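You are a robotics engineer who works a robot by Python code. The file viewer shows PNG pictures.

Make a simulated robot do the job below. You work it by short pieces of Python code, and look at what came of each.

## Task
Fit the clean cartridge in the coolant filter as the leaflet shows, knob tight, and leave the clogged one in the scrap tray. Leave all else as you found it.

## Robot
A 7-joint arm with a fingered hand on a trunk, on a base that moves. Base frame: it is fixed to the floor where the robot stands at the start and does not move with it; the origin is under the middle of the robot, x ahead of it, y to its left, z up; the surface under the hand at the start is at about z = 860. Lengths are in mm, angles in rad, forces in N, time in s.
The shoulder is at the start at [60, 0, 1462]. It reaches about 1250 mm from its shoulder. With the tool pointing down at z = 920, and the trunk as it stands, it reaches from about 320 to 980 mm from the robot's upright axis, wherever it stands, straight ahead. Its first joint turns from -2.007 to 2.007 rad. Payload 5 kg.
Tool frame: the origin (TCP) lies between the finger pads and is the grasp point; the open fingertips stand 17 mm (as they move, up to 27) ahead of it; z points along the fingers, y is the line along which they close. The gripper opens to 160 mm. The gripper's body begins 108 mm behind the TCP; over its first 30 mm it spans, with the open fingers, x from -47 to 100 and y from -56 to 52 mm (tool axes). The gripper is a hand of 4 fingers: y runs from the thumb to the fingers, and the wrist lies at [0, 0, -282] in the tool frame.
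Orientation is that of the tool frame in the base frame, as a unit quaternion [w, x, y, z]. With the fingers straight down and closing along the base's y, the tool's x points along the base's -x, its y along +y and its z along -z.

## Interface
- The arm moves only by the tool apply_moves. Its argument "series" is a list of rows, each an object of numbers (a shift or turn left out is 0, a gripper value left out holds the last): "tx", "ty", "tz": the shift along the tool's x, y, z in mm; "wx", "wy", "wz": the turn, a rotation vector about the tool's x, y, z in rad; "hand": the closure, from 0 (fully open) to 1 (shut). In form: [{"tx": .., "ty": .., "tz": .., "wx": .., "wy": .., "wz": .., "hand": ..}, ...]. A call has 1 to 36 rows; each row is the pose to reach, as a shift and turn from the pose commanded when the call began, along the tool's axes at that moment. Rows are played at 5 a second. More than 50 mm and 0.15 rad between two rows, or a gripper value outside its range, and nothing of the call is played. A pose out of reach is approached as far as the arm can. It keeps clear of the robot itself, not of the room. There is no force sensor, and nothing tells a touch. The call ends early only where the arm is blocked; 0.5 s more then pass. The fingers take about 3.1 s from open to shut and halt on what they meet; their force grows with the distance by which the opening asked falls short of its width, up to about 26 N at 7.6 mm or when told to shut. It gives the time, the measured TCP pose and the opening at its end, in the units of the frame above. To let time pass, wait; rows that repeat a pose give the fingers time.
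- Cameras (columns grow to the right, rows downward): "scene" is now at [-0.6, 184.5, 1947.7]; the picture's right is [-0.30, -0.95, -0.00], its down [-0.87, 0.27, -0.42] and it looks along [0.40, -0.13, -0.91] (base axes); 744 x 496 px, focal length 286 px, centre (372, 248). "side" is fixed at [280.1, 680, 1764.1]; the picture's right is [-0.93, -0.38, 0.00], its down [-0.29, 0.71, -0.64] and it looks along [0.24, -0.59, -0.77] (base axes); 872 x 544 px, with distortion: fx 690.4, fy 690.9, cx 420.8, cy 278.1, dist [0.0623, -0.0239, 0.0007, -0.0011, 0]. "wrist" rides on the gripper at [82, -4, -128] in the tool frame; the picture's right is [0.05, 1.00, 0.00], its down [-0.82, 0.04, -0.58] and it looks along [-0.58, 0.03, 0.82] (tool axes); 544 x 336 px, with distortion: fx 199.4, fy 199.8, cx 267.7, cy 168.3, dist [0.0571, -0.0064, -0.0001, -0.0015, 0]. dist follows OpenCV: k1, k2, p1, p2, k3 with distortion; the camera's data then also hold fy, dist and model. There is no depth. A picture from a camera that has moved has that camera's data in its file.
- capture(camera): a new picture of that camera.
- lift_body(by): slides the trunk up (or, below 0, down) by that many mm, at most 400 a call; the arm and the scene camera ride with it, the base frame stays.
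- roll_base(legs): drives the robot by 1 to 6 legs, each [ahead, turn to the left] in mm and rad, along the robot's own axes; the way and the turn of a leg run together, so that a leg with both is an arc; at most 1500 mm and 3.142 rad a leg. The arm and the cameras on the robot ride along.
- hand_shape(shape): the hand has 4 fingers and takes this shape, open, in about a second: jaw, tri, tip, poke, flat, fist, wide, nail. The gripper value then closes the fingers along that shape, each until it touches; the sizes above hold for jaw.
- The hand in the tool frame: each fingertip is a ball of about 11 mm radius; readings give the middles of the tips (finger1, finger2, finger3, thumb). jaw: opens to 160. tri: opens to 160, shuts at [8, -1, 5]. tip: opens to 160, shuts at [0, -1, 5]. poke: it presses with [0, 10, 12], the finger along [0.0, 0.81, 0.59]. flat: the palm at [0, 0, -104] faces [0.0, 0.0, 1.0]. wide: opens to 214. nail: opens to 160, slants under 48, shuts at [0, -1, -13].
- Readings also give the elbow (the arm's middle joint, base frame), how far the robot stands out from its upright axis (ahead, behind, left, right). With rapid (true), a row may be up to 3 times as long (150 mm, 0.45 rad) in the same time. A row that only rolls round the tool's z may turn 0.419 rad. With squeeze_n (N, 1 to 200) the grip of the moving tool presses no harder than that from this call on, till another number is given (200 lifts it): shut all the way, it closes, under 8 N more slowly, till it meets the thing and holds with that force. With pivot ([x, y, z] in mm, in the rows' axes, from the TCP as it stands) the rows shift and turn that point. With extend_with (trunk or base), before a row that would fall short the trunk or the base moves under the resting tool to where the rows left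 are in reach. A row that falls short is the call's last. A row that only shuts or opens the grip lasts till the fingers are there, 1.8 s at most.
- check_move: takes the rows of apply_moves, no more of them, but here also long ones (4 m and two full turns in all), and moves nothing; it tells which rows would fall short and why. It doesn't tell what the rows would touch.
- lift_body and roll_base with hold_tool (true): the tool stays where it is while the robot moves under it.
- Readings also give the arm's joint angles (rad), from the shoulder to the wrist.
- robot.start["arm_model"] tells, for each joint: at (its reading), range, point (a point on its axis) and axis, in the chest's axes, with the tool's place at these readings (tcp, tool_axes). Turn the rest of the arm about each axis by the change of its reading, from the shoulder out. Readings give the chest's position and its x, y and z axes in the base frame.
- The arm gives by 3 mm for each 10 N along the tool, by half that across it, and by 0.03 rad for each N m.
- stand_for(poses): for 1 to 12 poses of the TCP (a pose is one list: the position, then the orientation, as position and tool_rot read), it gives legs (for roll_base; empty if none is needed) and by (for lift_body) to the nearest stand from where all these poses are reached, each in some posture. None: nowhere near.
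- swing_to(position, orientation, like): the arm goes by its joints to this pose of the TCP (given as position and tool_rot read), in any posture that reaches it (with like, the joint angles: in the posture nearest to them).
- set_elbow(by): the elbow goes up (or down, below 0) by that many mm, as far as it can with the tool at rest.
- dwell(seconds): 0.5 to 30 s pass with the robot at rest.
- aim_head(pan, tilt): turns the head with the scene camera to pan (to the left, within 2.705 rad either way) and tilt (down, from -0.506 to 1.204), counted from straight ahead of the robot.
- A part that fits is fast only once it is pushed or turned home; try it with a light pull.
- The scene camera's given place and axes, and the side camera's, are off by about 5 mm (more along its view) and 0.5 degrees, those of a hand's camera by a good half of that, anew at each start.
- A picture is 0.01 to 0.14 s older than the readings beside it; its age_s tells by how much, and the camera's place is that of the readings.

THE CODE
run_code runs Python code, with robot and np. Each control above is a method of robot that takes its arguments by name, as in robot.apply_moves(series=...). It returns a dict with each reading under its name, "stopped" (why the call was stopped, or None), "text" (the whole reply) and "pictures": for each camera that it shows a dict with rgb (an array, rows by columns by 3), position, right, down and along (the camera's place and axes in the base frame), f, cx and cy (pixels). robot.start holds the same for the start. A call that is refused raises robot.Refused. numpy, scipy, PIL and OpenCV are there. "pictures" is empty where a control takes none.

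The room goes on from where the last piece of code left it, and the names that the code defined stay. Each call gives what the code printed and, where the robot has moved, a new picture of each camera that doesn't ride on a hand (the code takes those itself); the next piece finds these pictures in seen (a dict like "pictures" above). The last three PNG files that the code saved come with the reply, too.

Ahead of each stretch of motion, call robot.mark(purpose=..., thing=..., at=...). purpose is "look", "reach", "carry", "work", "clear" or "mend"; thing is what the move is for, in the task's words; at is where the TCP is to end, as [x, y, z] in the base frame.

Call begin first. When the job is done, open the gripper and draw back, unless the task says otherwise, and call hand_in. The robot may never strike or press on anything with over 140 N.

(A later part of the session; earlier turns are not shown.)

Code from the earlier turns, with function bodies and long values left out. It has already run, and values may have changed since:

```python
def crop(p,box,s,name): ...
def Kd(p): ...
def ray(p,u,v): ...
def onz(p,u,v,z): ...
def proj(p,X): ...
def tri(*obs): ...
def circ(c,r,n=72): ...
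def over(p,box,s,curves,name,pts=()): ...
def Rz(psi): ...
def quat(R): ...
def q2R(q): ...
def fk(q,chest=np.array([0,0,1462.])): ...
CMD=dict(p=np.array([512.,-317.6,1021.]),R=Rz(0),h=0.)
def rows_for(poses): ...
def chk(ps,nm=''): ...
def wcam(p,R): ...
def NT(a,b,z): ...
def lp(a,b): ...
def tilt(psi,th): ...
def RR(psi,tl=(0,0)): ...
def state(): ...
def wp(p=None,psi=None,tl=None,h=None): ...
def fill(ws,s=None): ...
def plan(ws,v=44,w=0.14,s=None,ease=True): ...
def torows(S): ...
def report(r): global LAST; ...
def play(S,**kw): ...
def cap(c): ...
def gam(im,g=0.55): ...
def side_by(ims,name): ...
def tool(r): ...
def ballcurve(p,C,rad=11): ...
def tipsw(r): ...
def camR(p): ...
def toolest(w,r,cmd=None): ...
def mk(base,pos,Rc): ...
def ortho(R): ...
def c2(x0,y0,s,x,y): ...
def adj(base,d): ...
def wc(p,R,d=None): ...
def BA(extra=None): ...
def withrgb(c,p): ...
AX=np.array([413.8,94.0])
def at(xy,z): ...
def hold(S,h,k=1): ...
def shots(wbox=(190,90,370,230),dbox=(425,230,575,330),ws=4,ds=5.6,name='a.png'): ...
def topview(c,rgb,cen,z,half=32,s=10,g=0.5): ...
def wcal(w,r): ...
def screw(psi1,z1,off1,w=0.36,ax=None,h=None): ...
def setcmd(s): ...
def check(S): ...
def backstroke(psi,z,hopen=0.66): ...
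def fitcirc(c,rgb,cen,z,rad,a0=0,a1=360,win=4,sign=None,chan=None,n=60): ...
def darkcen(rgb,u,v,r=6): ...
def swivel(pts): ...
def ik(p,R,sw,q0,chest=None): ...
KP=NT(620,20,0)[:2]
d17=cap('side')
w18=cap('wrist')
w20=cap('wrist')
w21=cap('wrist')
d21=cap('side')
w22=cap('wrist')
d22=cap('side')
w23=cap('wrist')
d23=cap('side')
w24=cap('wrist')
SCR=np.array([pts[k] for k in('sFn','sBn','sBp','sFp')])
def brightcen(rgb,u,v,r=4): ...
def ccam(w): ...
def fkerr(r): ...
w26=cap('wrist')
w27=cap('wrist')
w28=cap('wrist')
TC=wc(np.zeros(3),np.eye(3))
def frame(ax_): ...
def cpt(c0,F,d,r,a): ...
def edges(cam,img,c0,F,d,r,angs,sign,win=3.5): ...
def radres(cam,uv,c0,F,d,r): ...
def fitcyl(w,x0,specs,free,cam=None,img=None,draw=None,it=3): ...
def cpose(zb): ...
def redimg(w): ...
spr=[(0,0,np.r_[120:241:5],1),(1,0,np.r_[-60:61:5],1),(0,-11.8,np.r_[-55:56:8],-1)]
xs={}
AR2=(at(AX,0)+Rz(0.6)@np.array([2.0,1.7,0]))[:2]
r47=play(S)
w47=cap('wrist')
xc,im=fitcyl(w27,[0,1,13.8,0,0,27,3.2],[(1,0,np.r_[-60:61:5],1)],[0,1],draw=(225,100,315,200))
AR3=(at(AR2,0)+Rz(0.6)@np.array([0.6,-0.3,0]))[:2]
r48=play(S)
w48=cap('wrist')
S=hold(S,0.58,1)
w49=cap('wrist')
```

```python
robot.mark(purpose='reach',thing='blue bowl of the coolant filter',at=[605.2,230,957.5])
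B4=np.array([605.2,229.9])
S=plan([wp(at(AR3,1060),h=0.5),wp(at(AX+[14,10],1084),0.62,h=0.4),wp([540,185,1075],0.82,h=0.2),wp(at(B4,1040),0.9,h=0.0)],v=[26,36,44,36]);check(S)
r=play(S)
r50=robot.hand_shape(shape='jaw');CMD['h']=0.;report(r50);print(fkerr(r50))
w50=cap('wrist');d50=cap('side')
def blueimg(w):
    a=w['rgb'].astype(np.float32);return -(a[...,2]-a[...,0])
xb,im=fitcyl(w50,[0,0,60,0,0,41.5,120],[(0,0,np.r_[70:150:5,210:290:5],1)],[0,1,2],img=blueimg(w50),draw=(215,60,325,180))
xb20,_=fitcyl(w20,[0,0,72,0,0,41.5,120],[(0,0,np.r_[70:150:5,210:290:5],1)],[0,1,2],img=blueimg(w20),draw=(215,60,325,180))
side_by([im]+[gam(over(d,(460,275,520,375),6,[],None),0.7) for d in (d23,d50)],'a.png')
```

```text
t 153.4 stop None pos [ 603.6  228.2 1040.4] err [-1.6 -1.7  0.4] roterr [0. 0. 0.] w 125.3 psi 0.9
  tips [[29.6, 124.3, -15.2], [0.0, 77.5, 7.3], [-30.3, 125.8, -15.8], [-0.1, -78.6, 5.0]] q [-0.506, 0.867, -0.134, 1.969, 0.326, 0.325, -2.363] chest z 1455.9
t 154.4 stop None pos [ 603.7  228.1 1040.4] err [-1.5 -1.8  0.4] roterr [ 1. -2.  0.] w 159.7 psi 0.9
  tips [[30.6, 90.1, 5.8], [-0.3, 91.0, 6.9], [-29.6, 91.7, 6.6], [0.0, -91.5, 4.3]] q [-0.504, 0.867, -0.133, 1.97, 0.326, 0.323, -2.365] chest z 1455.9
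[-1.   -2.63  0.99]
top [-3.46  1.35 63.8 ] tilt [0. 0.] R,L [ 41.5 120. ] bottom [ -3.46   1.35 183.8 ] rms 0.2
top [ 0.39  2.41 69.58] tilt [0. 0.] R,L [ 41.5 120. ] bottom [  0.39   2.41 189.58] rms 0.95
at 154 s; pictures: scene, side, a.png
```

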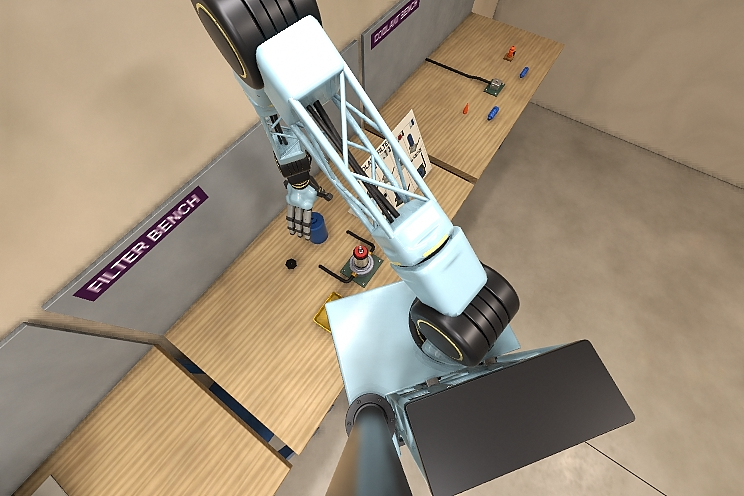

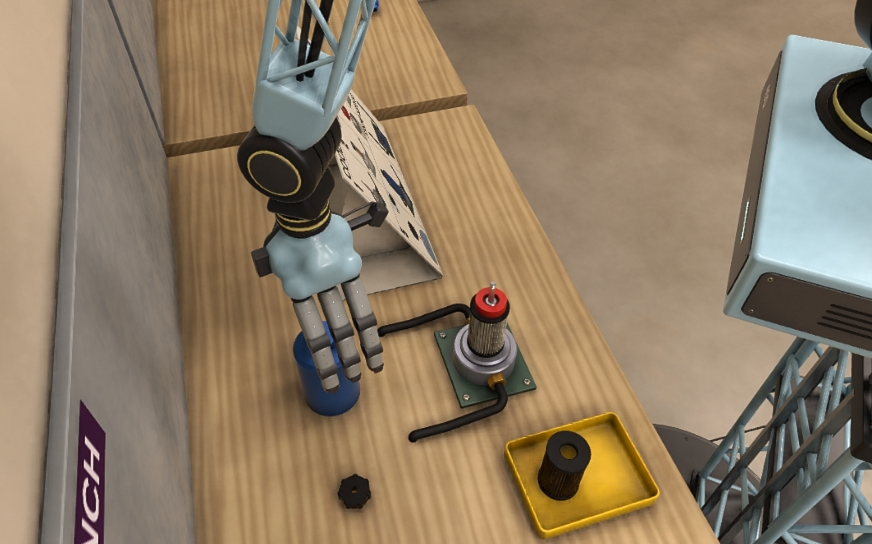

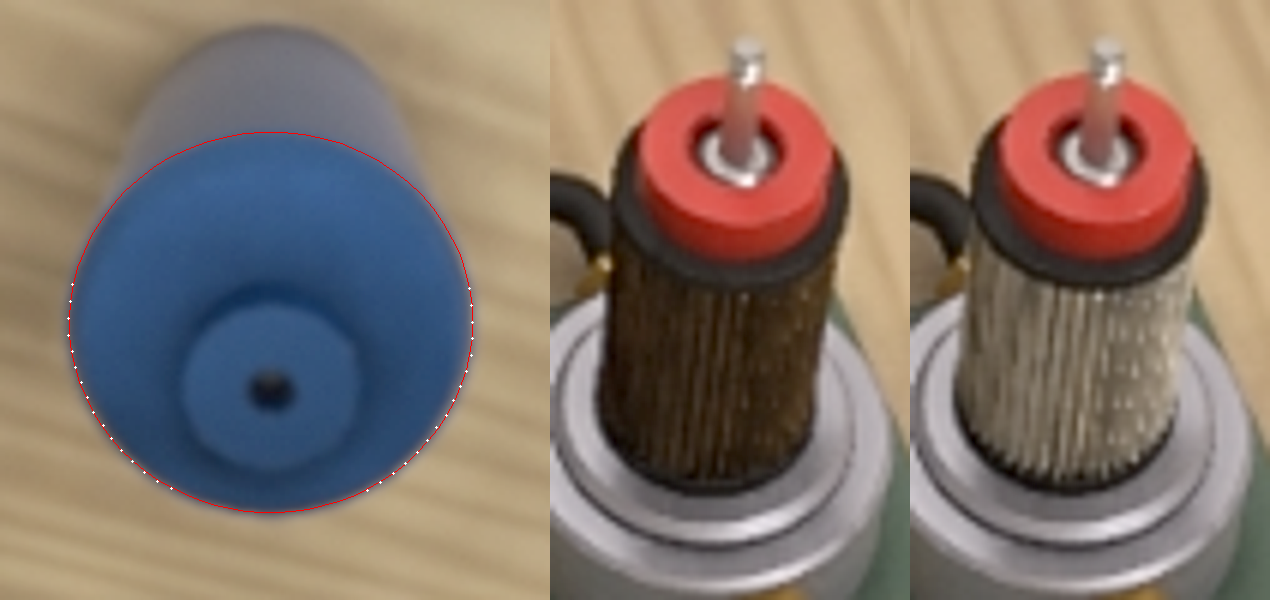

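```python
hc=darkcen(w50['rgb'],268.3,137.5,r=4);e=onz(TC,*hc,41.5);print(e)
B5=(at(B4,0)+Rz(0.9)@np.array([e[0]*0.7,e[1]-0.7,0]))[:2];print(B5)
S=plan([wp(at(B5,995),h=0.25),wp(at(B5,957.5),h=0.36)],v=[24,18]);check(S)
r51=play(S);w51=cap('wrist');print(fkerr(r51))
def holec(w,u=270,v=196.5):
    g=w['rgb'].astype(float)[...,2];u0,v0=int(u),int(v);sub=g[v0-10:v0+11,u0-13:u0+14]
    wt=np.clip(np.median(sub)*0.6+sub.min()*0.4-sub,0,None)>0;Y,X=np.mgrid[v0-10:v0+11,u0-13:u0+14];return np.array([X[wt].mean(),Y[wt].mean()])
print([holec(w) for w in(w22,w23,w24,w51)])
S=hold([],0.68,2);r52=play(S);w52=cap('wrist');print(fkerr(r52),holec(w52))
side_by([gam(over(w,(195,60,345,235),3.6,[],None),0.7) for w in(w22,w51,w52)],'a.png')
```

```text
[-3.34  1.33 41.5 ]
[606.16 232.12]
t 155.9 stop None pos [606.  231.4 958.8] err [-0.16 -0.72  1.3 ] roterr [ 1. -2.  0.] w 107.0 psi 0.9
  tips [[30.9, 62.0, 7.1], [-0.1, 62.3, 6.0], [-30.2, 61.5, 7.7], [0.6, -67.0, 4.9]] q [-0.478, 1.023, -0.093, 1.897, 0.346, 0.236, -2.381] chest z 1455.4
[ 0.13 -0.47  1.16]
[array([269.74, 197.01]), array([269.72, 196.8 ]), array([268.29, 192.63]), array([268.27, 192.52])]
t 157.5 stop None pos [606.2 231.1 958.7] err [ 0.04 -1.02  1.2 ] roterr [ 1. -2.  0.] w 69.8 psi 0.9
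  tips [[30.4, 40.5, 6.0], [0.0, 49.2, 6.3], [-30.2, 39.9, 6.2], [-0.4, -50.0, 3.8]] q [-0.476, 1.023, -0.091, 1.897, 0.346, 0.236, -2.381] chest z 1455.3
[ 0.07 -0.24  0.98] [269.85 192.87]
at 157 s; pictures: scene, side, a.png
```

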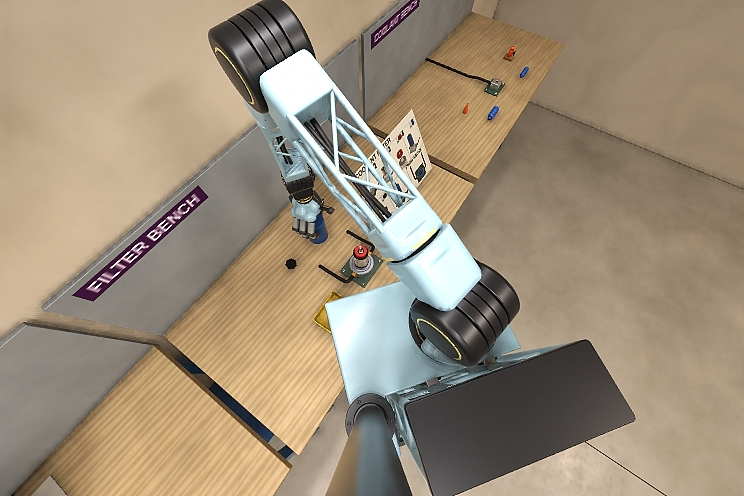

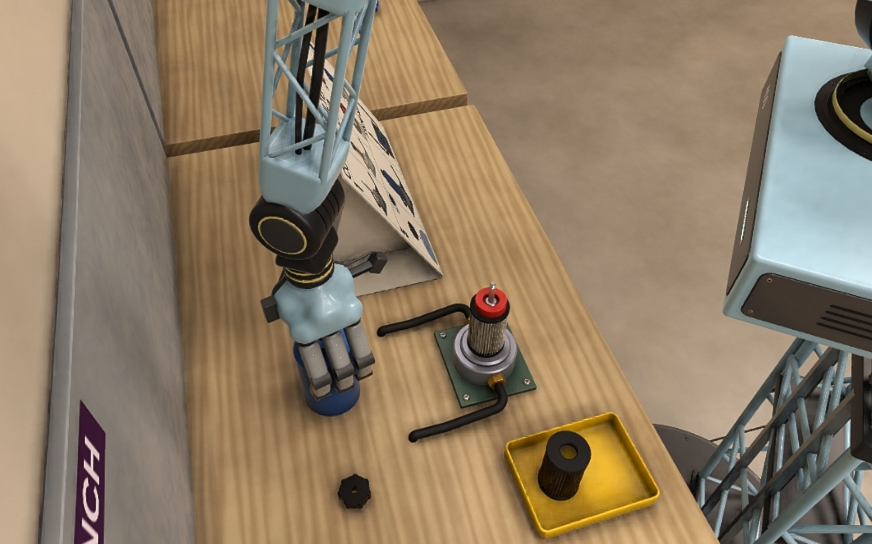

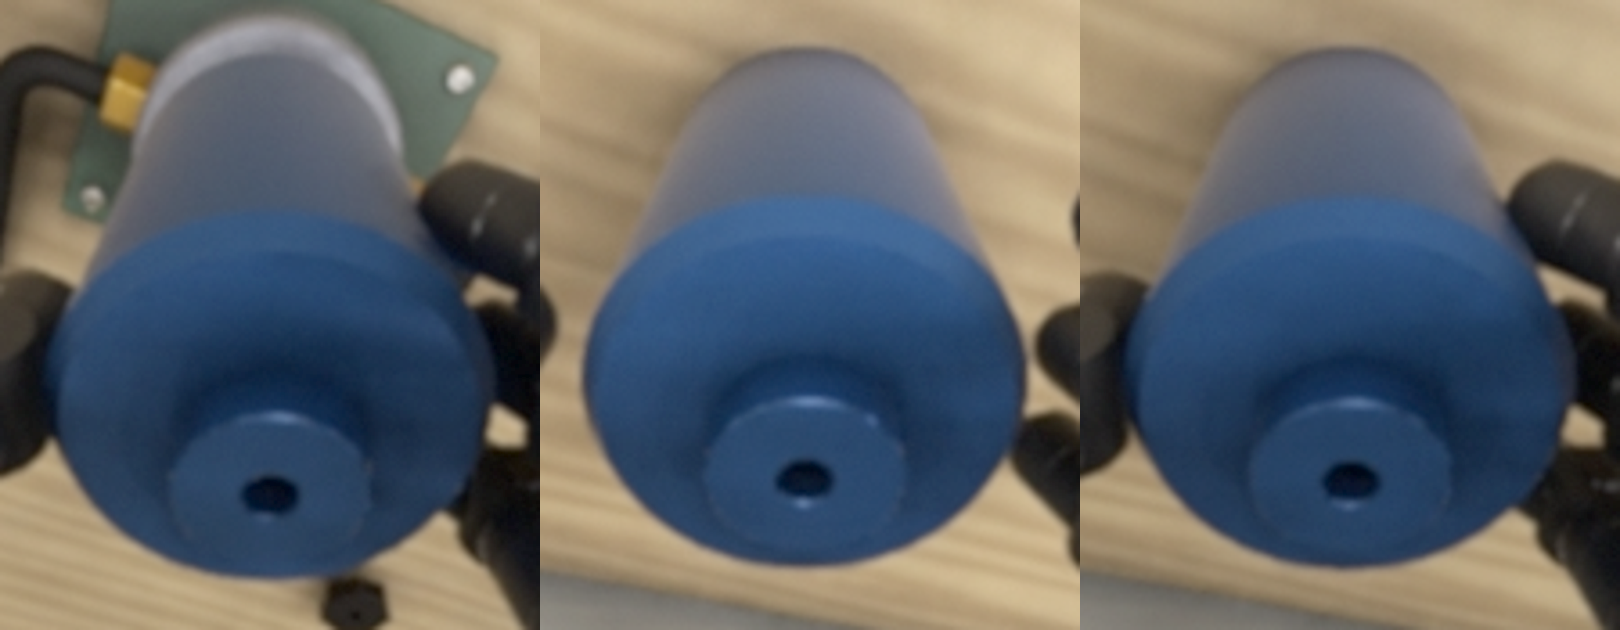

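```python
AB=(at(AX,0)+Rz(1.0)@np.array([-2.0,0,0]))[:2]
robot.mark(purpose='carry',thing='blue bowl of the coolant filter',at=[float(AB[0]),float(AB[1]),1001])
S=plan([wp(at(B5,985)),wp([588,218,1065],0.92),wp([500,157,1168],0.98),wp(at(AB+[8,5],1178),1.0),wp(at(AB,1164))],v=[16,40,44,40,16]);check(S)
r53=play(S);w53=cap('wrist');print(fkerr(r53),holec(w53))
assert np.abs(holec(w53)-holec(w52)).max()<3
S=plan([wp(at(AB,1060)),wp(at(AB,1036))],v=[26,12]);check(S)
r54=play(S);w54=cap('wrist');d54=cap('side');print(fkerr(r54),holec(w54))
def screws(w,c):
    return np.array([brightcen(w['rgb'],*proj(c,X)[0],r=4)-proj(c,X)[0] for X in SCR])
print('ref21',screws(w21,wc(at(AX,1000),Rz(1.0))));print('ref22',screws(w22,wc(at(AX,1028),Rz(1.0))));print('now',screws(w54,ccam(w54)))
side_by([gam(over(w,(195,35,345,235),4.5,[],None),0.7) for w in(w22,w54)],'a.png')
side_by([gam(over(d,(445,300,530,390),8,[],None),0.7) for d in(d22,d54)],'b.png')
```

```text
t 160.3 stop None pos [ 414.8   94.7 1162.7] err [-0.08 -0.98 -1.3 ] roterr [2. 1. 2.] w 69.7 psi 1.0
  tips [[30.4, 40.5, 6.0], [0.0, 49.2, 6.3], [-30.2, 39.9, 6.2], [-0.4, -50.0, 3.8]] q [-0.353, 0.431, -0.101, 2.541, 0.251, 0.176, -2.56] chest z 1456.1
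[ 1.71 -0.32 -0.25] [270.02 192.92]
t 162.2 stop None pos [ 415.7   94.1 1035.7] err [ 0.82 -1.58 -0.3 ] roterr [2. 1. 2.] w 69.6 psi 1.0
  tips [[30.4, 40.5, 6.0], [0.0, 49.2, 6.3], [-30.2, 39.9, 6.2], [-0.4, -50.0, 3.8]] q [-0.22, 0.78, 0.04, 2.487, 0.213, -0.126, -2.536] chest z 1456.5
[ 0.17 -0.48  0.98] [269.99 192.95]
ref21 [[ 1.78  0.38]
 [ 0.82 -2.03]
 [ 1.55  0.71]
 [ 1.85  0.94]]
ref22 [[ 1.17  1.63]
 [-1.28  0.36]
 [ 1.5   0.38]
 [ 1.54  1.67]]
now [[ 0.84  0.89]
 [-1.56  1.98]
 [ 1.7   0.68]
 [ 1.26  1.49]]
at 162 s; pictures: scene, side, a.png, b.png
```

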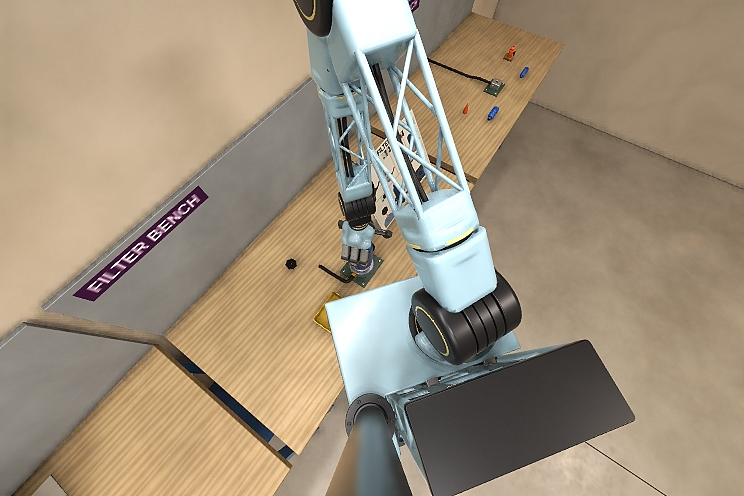

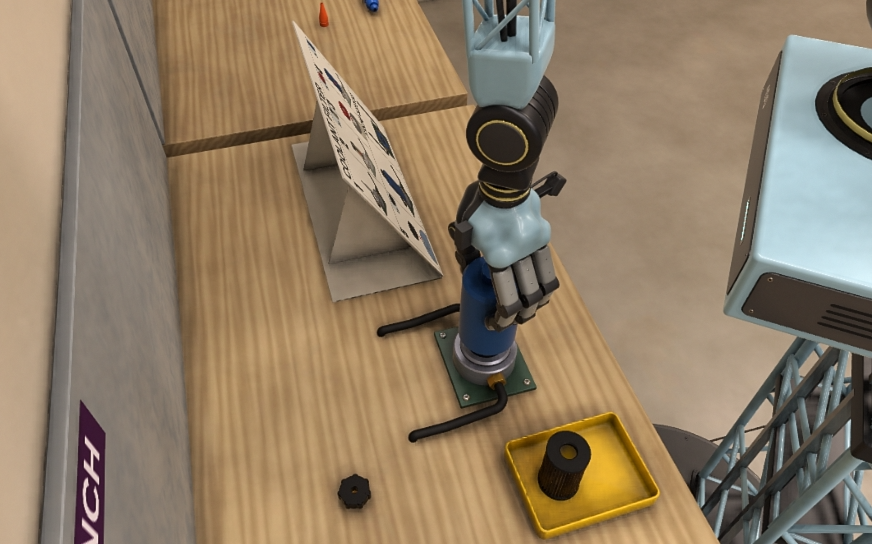

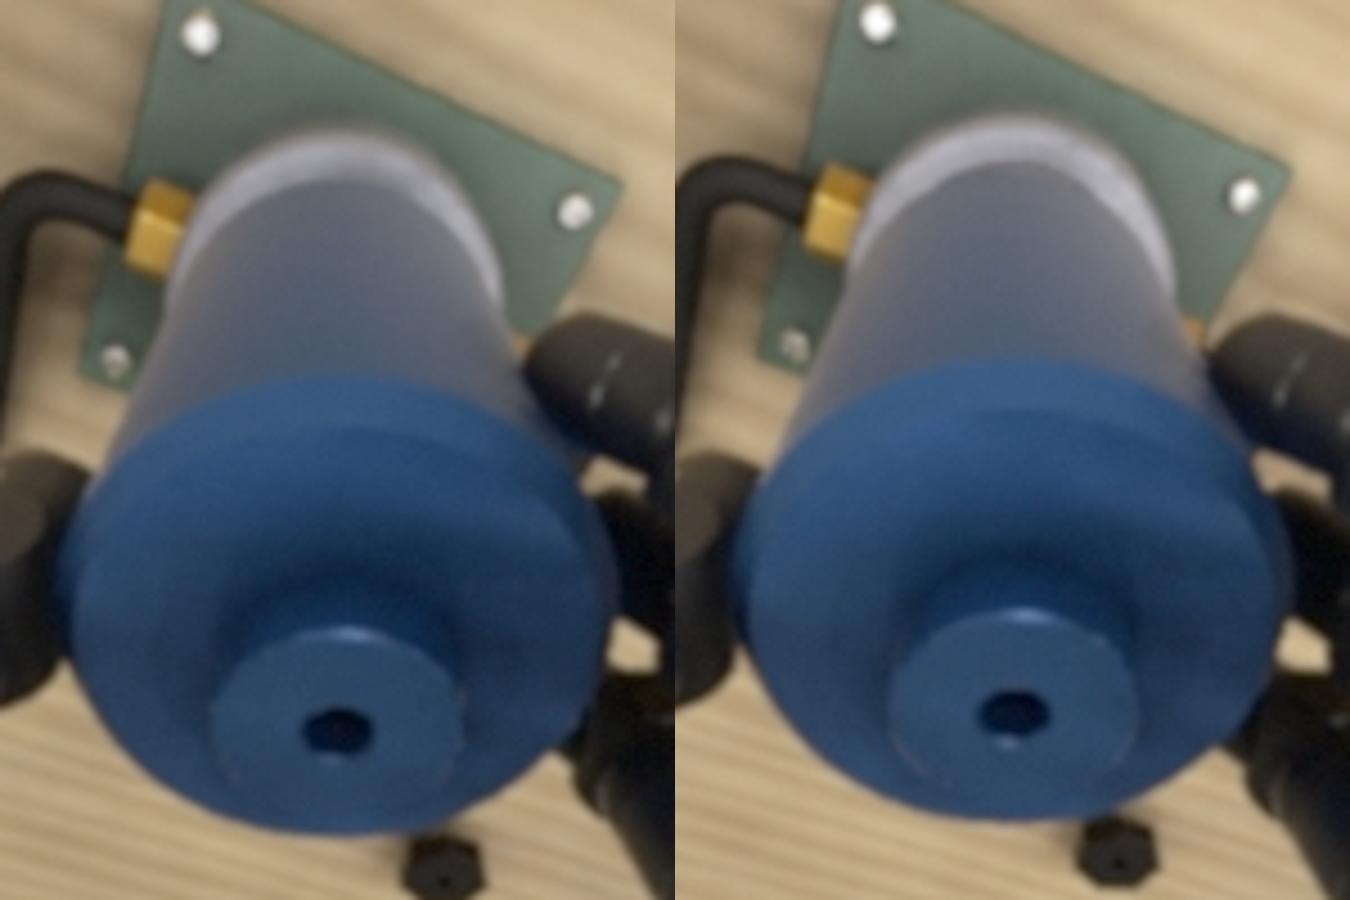

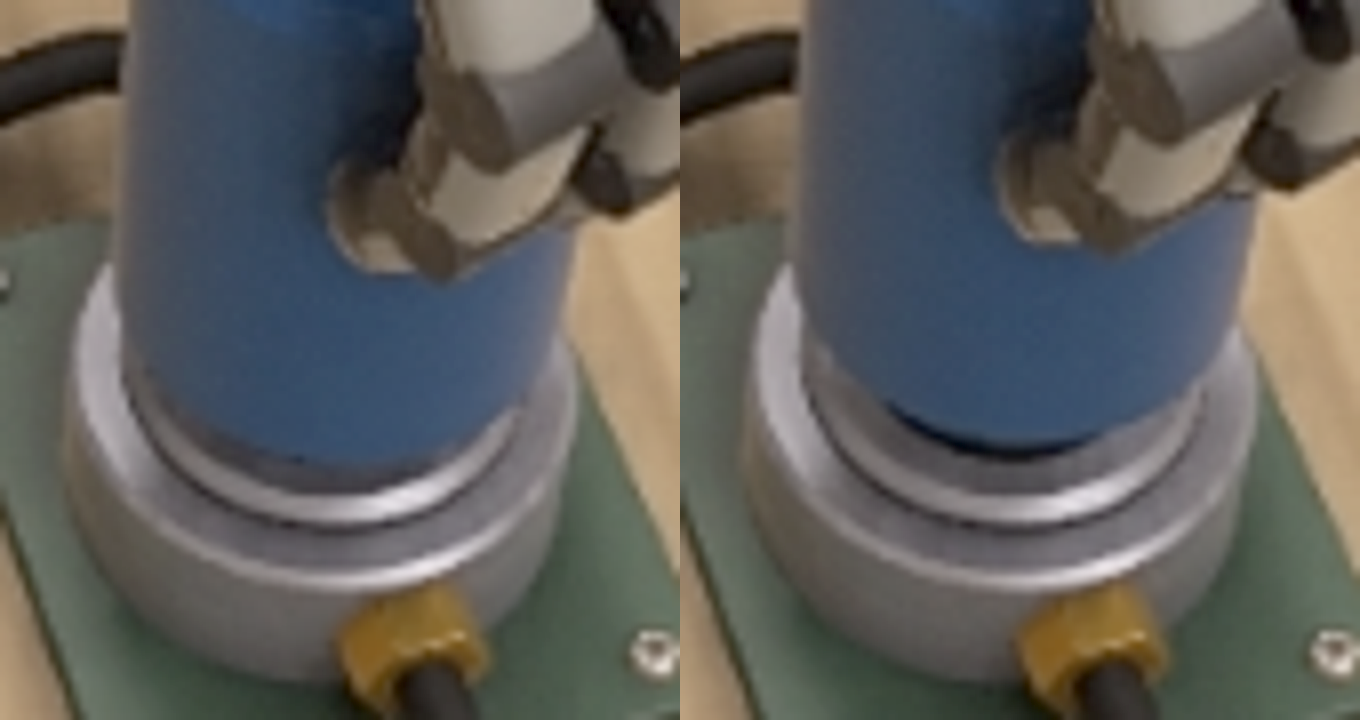

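```python
S=plan([wp(at(AB,1016))],v=4);check(S)
r55=play(S);w55=cap('wrist');d55=cap('side');print(fkerr(r55),holec(w55))
side_by([gam(over(w55,(195,35,345,235),4,[],None),0.7),gam(over(d55,(445,300,530,390),8,[],None),0.7)],'a.png')
```

```text
t 163.9 stop None pos [ 414.2   95.3 1016.2] err [-0.68 -0.38  0.2 ] roterr [2. 1. 2.] w 69.6 psi 1.0
  tips [[30.4, 40.5, 6.0], [0.0, 49.2, 6.3], [-30.2, 39.9, 6.2], [-0.4, -50.0, 3.8]] q [-0.216, 0.833, 0.045, 2.47, 0.202, -0.162, -2.525] chest z 1456.4
[-0.07 -0.    1.1 ] [270.03 193.02]
at 164 s; pictures: scene, side, a.png
```

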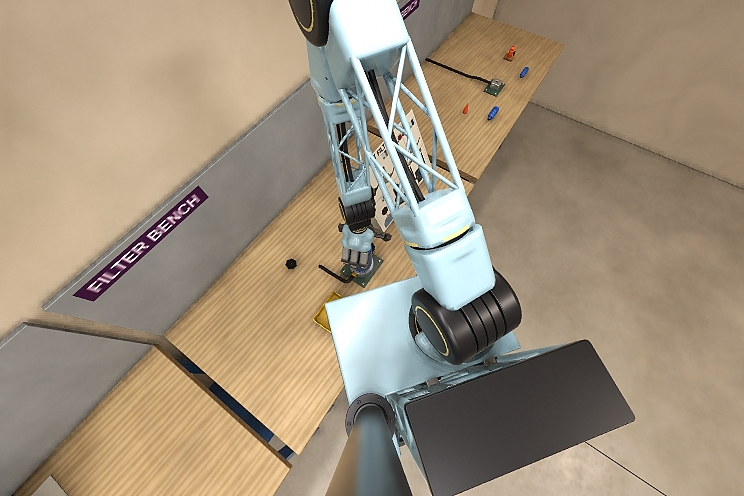

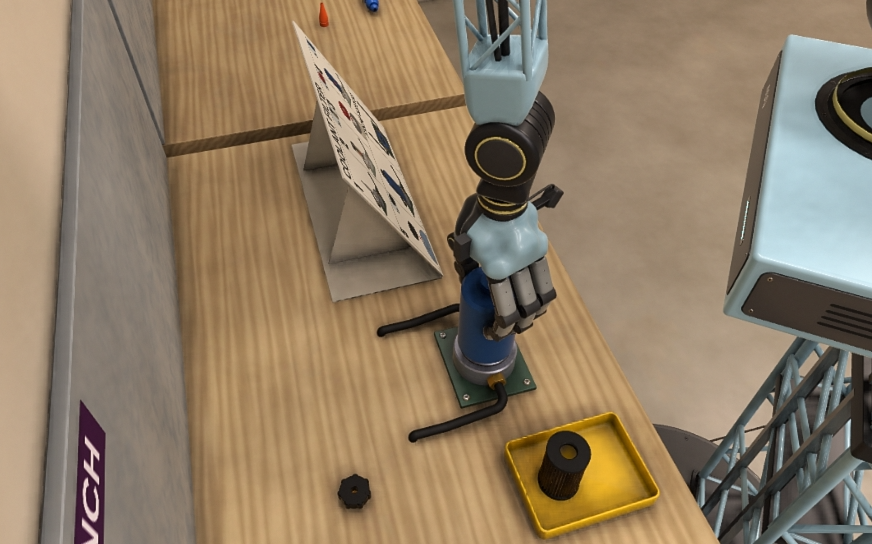

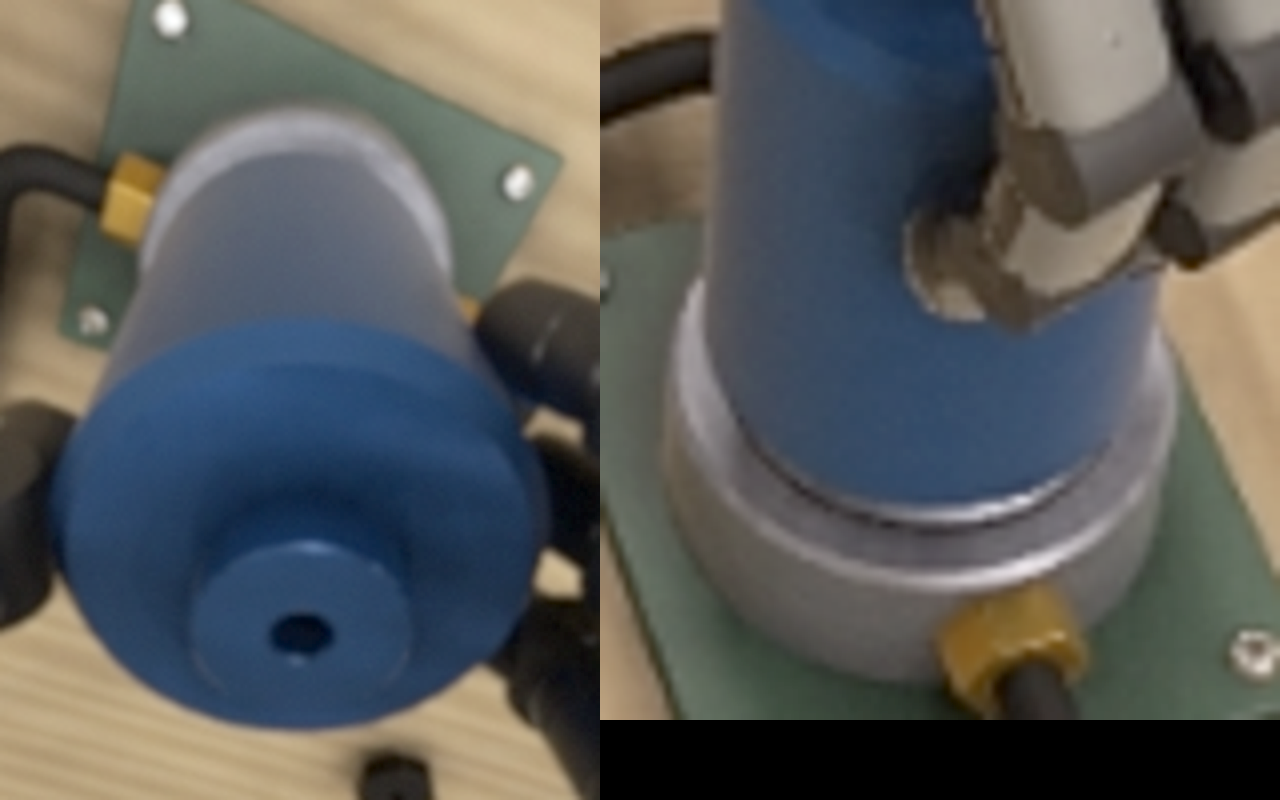

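```python
S=plan([wp(at(AB,996.5))],v=4);check(S)
r56=play(S);w56=cap('wrist');d56=cap('side');print(fkerr(r56))
side_by([gam(over(w,(195,60,345,235),4.5,[],None),0.7) for w in(w21,w56)],'a.png')
side_by([gam(over(d,(445,300,530,390),8,[],None),0.7) for d in(d21,d56)],'b.png')
```

```text
t 165.3 stop None pos [ 414.8   94.  1000. ] err [-0.08 -1.68  3.5 ] roterr [2. 1. 2.] w 69.4 psi 1.0
  tips [[30.4, 40.5, 6.0], [0.0, 49.2, 6.3], [-30.2, 39.9, 6.2], [-0.4, -50.0, 3.8]] q [-0.208, 0.876, 0.049, 2.452, 0.19, -0.187, -2.52] chest z 1457.2
[-0.58 -0.96  5.  ]
at 165 s; pictures: scene, side, a.png, b.png
```

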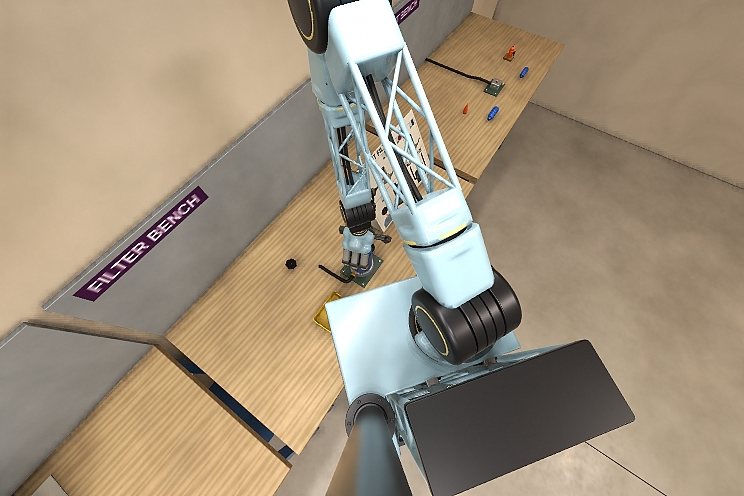

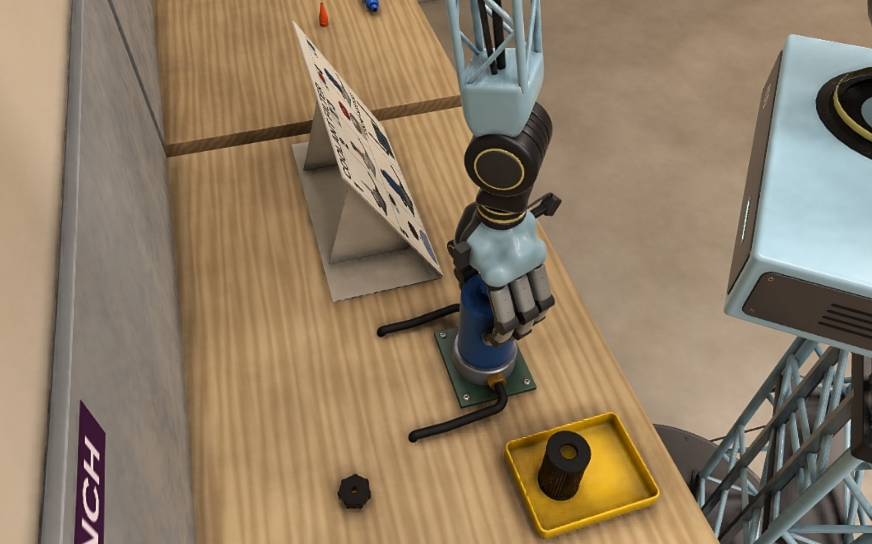

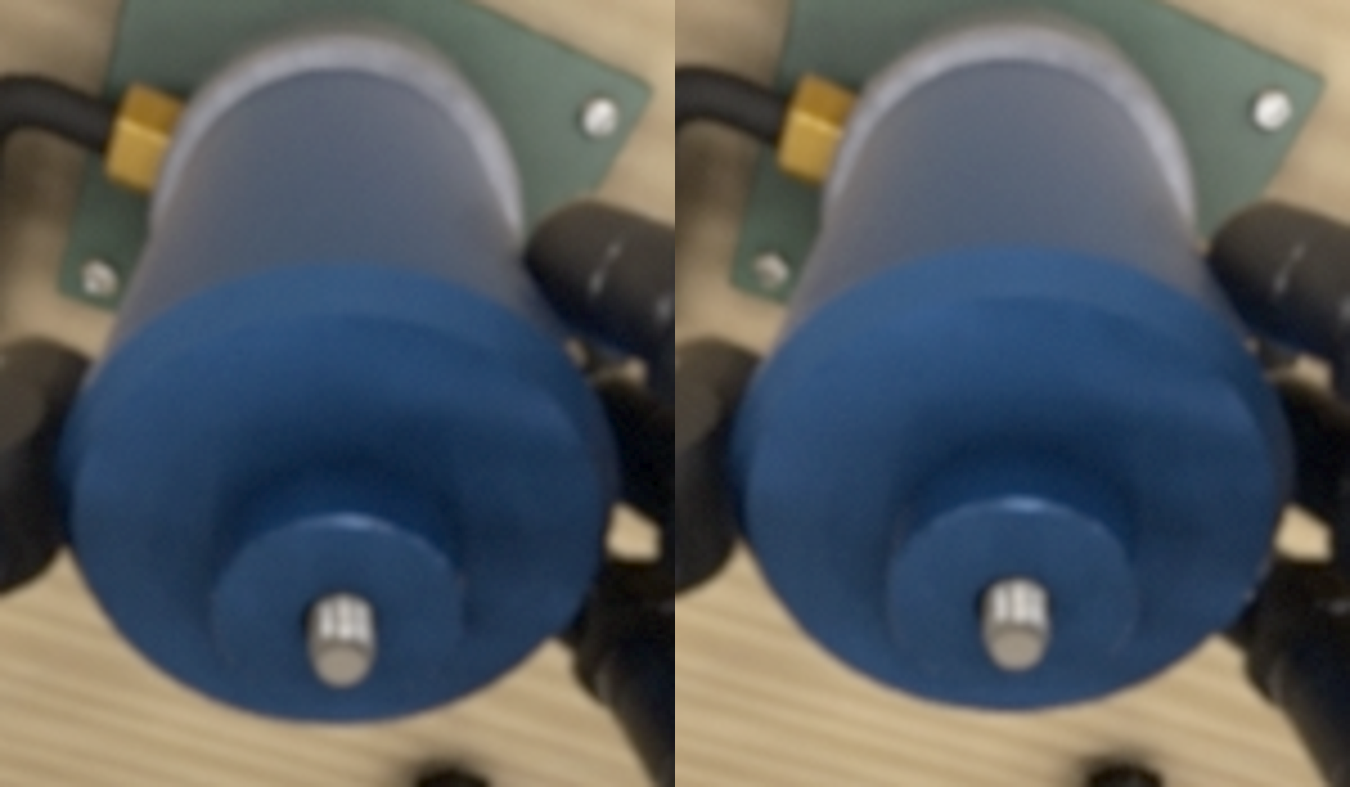

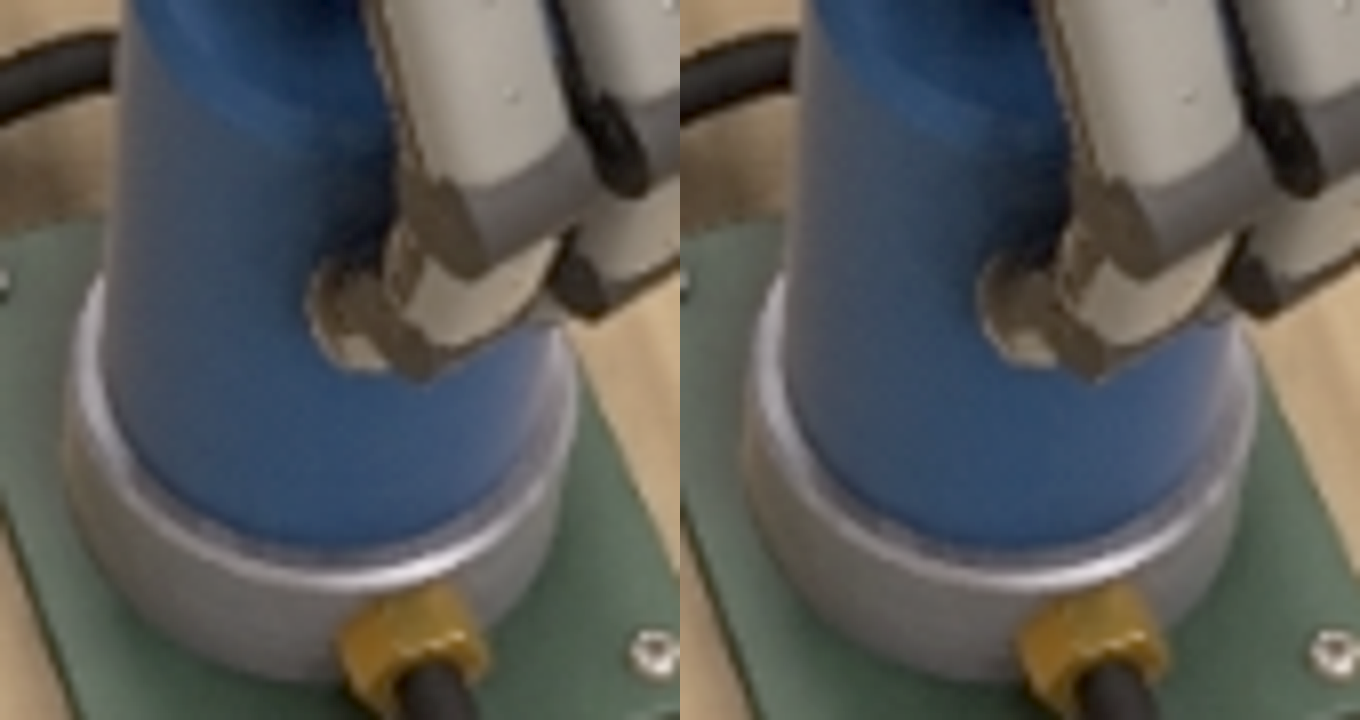

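```python
robot.mark(purpose='clear',thing='blue bowl of the coolant filter',at=[414.9,95.7,1085])
S=plan([wp(at(AB,1000),h=0.55)]);S=hold(S,0.33,1);r57=play(S)
robot.mark(purpose='reach',thing='knob',at=[501.2,364.5,878])
S=plan([wp(at(AB,1060),h=0.3),wp(at(AB+[6,20],1086),0.98,h=0.25),wp([450,215,1070],0.9,h=0.15),wp([492,335,985],0.82,h=0.05),wp(at(KP,935),0.8,h=0.0)],v=[30,36,46,46,36]);check(S)
r=play(S)
r58=robot.hand_shape(shape='tip');CMD['h']=0.;report(r58);print(fkerr(r58))
w58=cap('wrist');d58=cap('side')
c=ccam(w58)
side_by([gam(over(c,(235,85,305,160),8,[circ([*KP,881.5],21),circ([*KP,881.5],4)],None),0.5)]+[gam(over(d,(455,260,530,335),7,[],None),0.7) for d in (d17,d58)],'a.png')
```

```text
t 167.0 stop None pos [414.8  94.1 999.8] err [-0.08 -1.58 -0.2 ] roterr [2. 1. 2.] w 106.6 psi 1.0
  tips [[29.6, 62.6, 6.1], [0.3, 65.3, 5.7], [-29.6, 62.8, 6.2], [-0.4, -66.4, 3.9]] q [-0.211, 0.874, 0.047, 2.454, 0.19, -0.188, -2.519] chest z 1457.0
t 169.9 stop None pos [501.2 364.2 934.2] err [-0.26 -0.7  -0.8 ] roterr [-2. -1.  6.] w 156.3 psi 0.8
  tips [[30.3, 89.8, 5.5], [0.5, 88.9, 7.2], [-30.1, 89.5, 6.4], [-0.5, -90.8, 3.5]] q [-0.782, 1.058, -0.106, 1.929, 0.527, 0.182, -2.166] chest z 1455.1
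t 170.8 stop None pos [501.1 363.8 934.7] err [-0.36 -1.1  -0.3 ] roterr [-1. -3.  6.] w 159.9 psi 0.8
  tips [[30.5, 121.9, -11.7], [0.0, 90.0, 7.4], [-29.8, 122.3, -11.9], [0.2, -92.5, 4.0]] q [-0.778, 1.056, -0.103, 1.93, 0.527, 0.178, -2.168] chest z 1455.0
[-0.35  0.2   0.25]
at 171 s; pictures: scene, side, a.png
```

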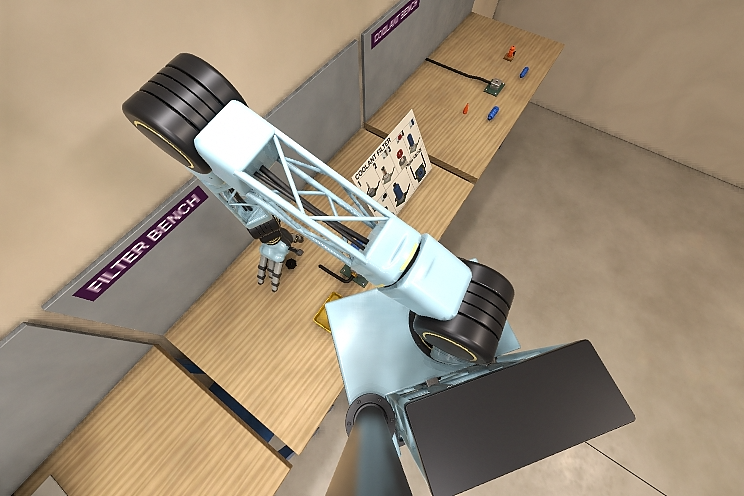

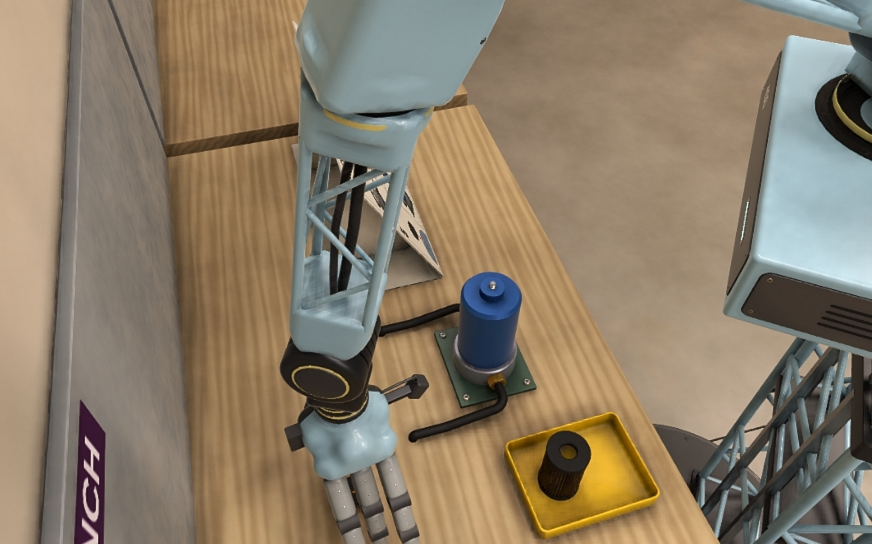

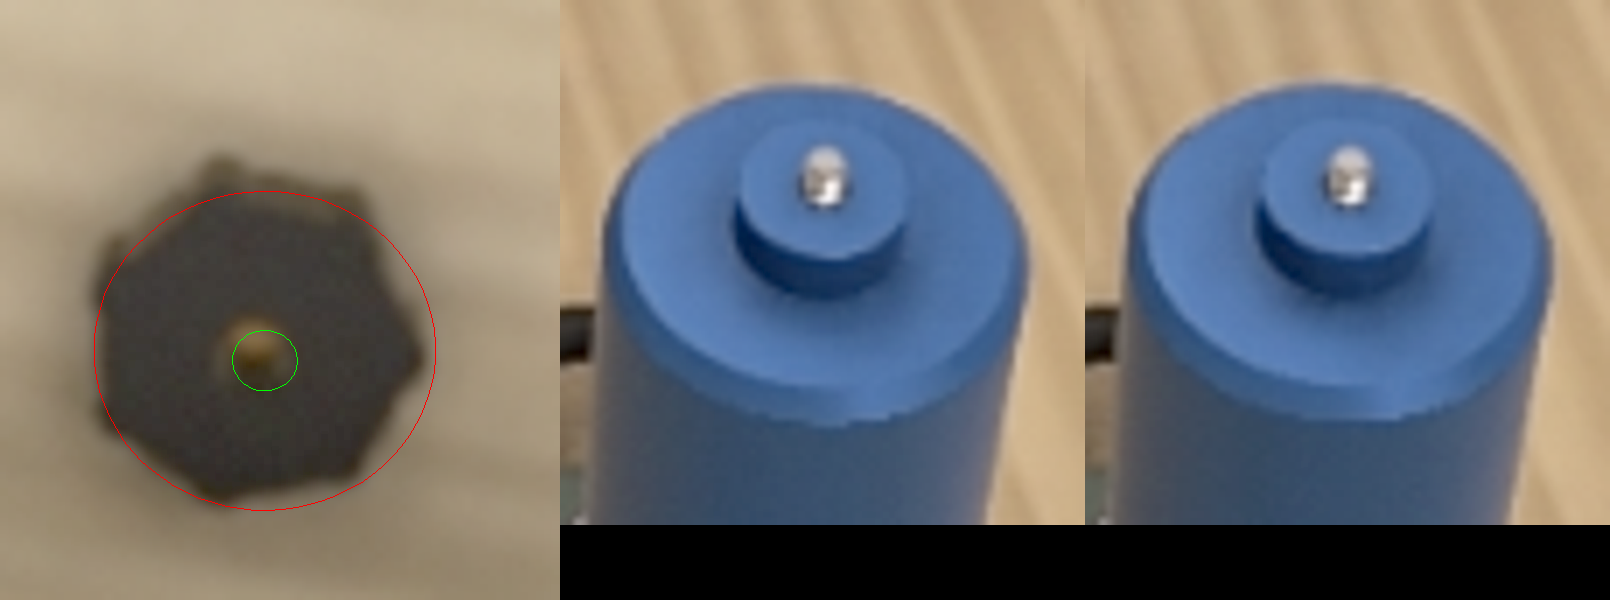

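```python
K2=onz(c,266.0,128.4,881.5)[:2];print(K2)
K2=K2*0.7+KP*0.3
S=plan([wp(at(K2,902),h=0.42),wp(at(K2,885),h=0.62),wp(at(K2,878.5),h=0.64)],v=[11,6,4]);S=hold(S,0.87,2);check(S)
r59=play(S);w59=cap('wrist');print(fkerr(r59),darkcen(w59['rgb'],269,160.5))
assert 31<r59['width']<42
robot.mark(purpose='carry',thing='knob',at=[413.8,94,1065])
S=plan([wp(at(K2,905),0.82),wp([490,320,1000],0.95),wp([445,190,1088],1.15),wp(at(AX+[3,10],1094),1.25),wp(at(AX,1078),1.3)],v=[16,44,46,40,14]);check(S)
r60=play(S);w60=cap('wrist');d60=cap('side');print(fkerr(r60),darkcen(w60['rgb'],269,160.5),r60['text'].split('\n')[8])
side_by([gam(over(w,(220,85,320,200),5,[],None),0.55) for w in(w18,w59,w60)],'a.png')
gam(over(d60,(440,225,560,335),7,[],None),0.6).save('b.png')
```

```text
[501.8  362.88]
t 174.7 stop None pos [501.9 362.6 879.3] err [ 0.2  -0.88  0.8 ] roterr [-1. -3.  6.] w 32.7 psi 0.8
  tips [[29.8, 105.7, 0.0], [0.4, 24.6, 6.7], [-30.2, 104.8, 0.0], [-0.1, -30.6, 3.8]] q [-0.747, 1.164, -0.068, 1.864, 0.506, 0.127, -2.159] chest z 1455.0
[0.43 0.91 0.82] [266.91 161.61]
t 177.9 stop None pos [ 413.5   91.6 1078.6] err [-0.3 -2.4  0.6] roterr [ 0.  0. -1.] w 32.4 psi 1.3
  tips [[30.2, 98.9, 3.4], [0.4, 24.6, 6.7], [-29.8, 99.2, 3.3], [-0.1, -30.6, 3.8]] q [-0.253, 0.665, 0.0, 2.519, 0.007, -0.042, -2.623] chest z 1456.7
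[-0.76 -2.08  1.  ] [266.53 161.16] joints allow a turn about the tool's z of: [6.283, -1.92]
at 178 s; pictures: scene, side, a.png, b.png
```

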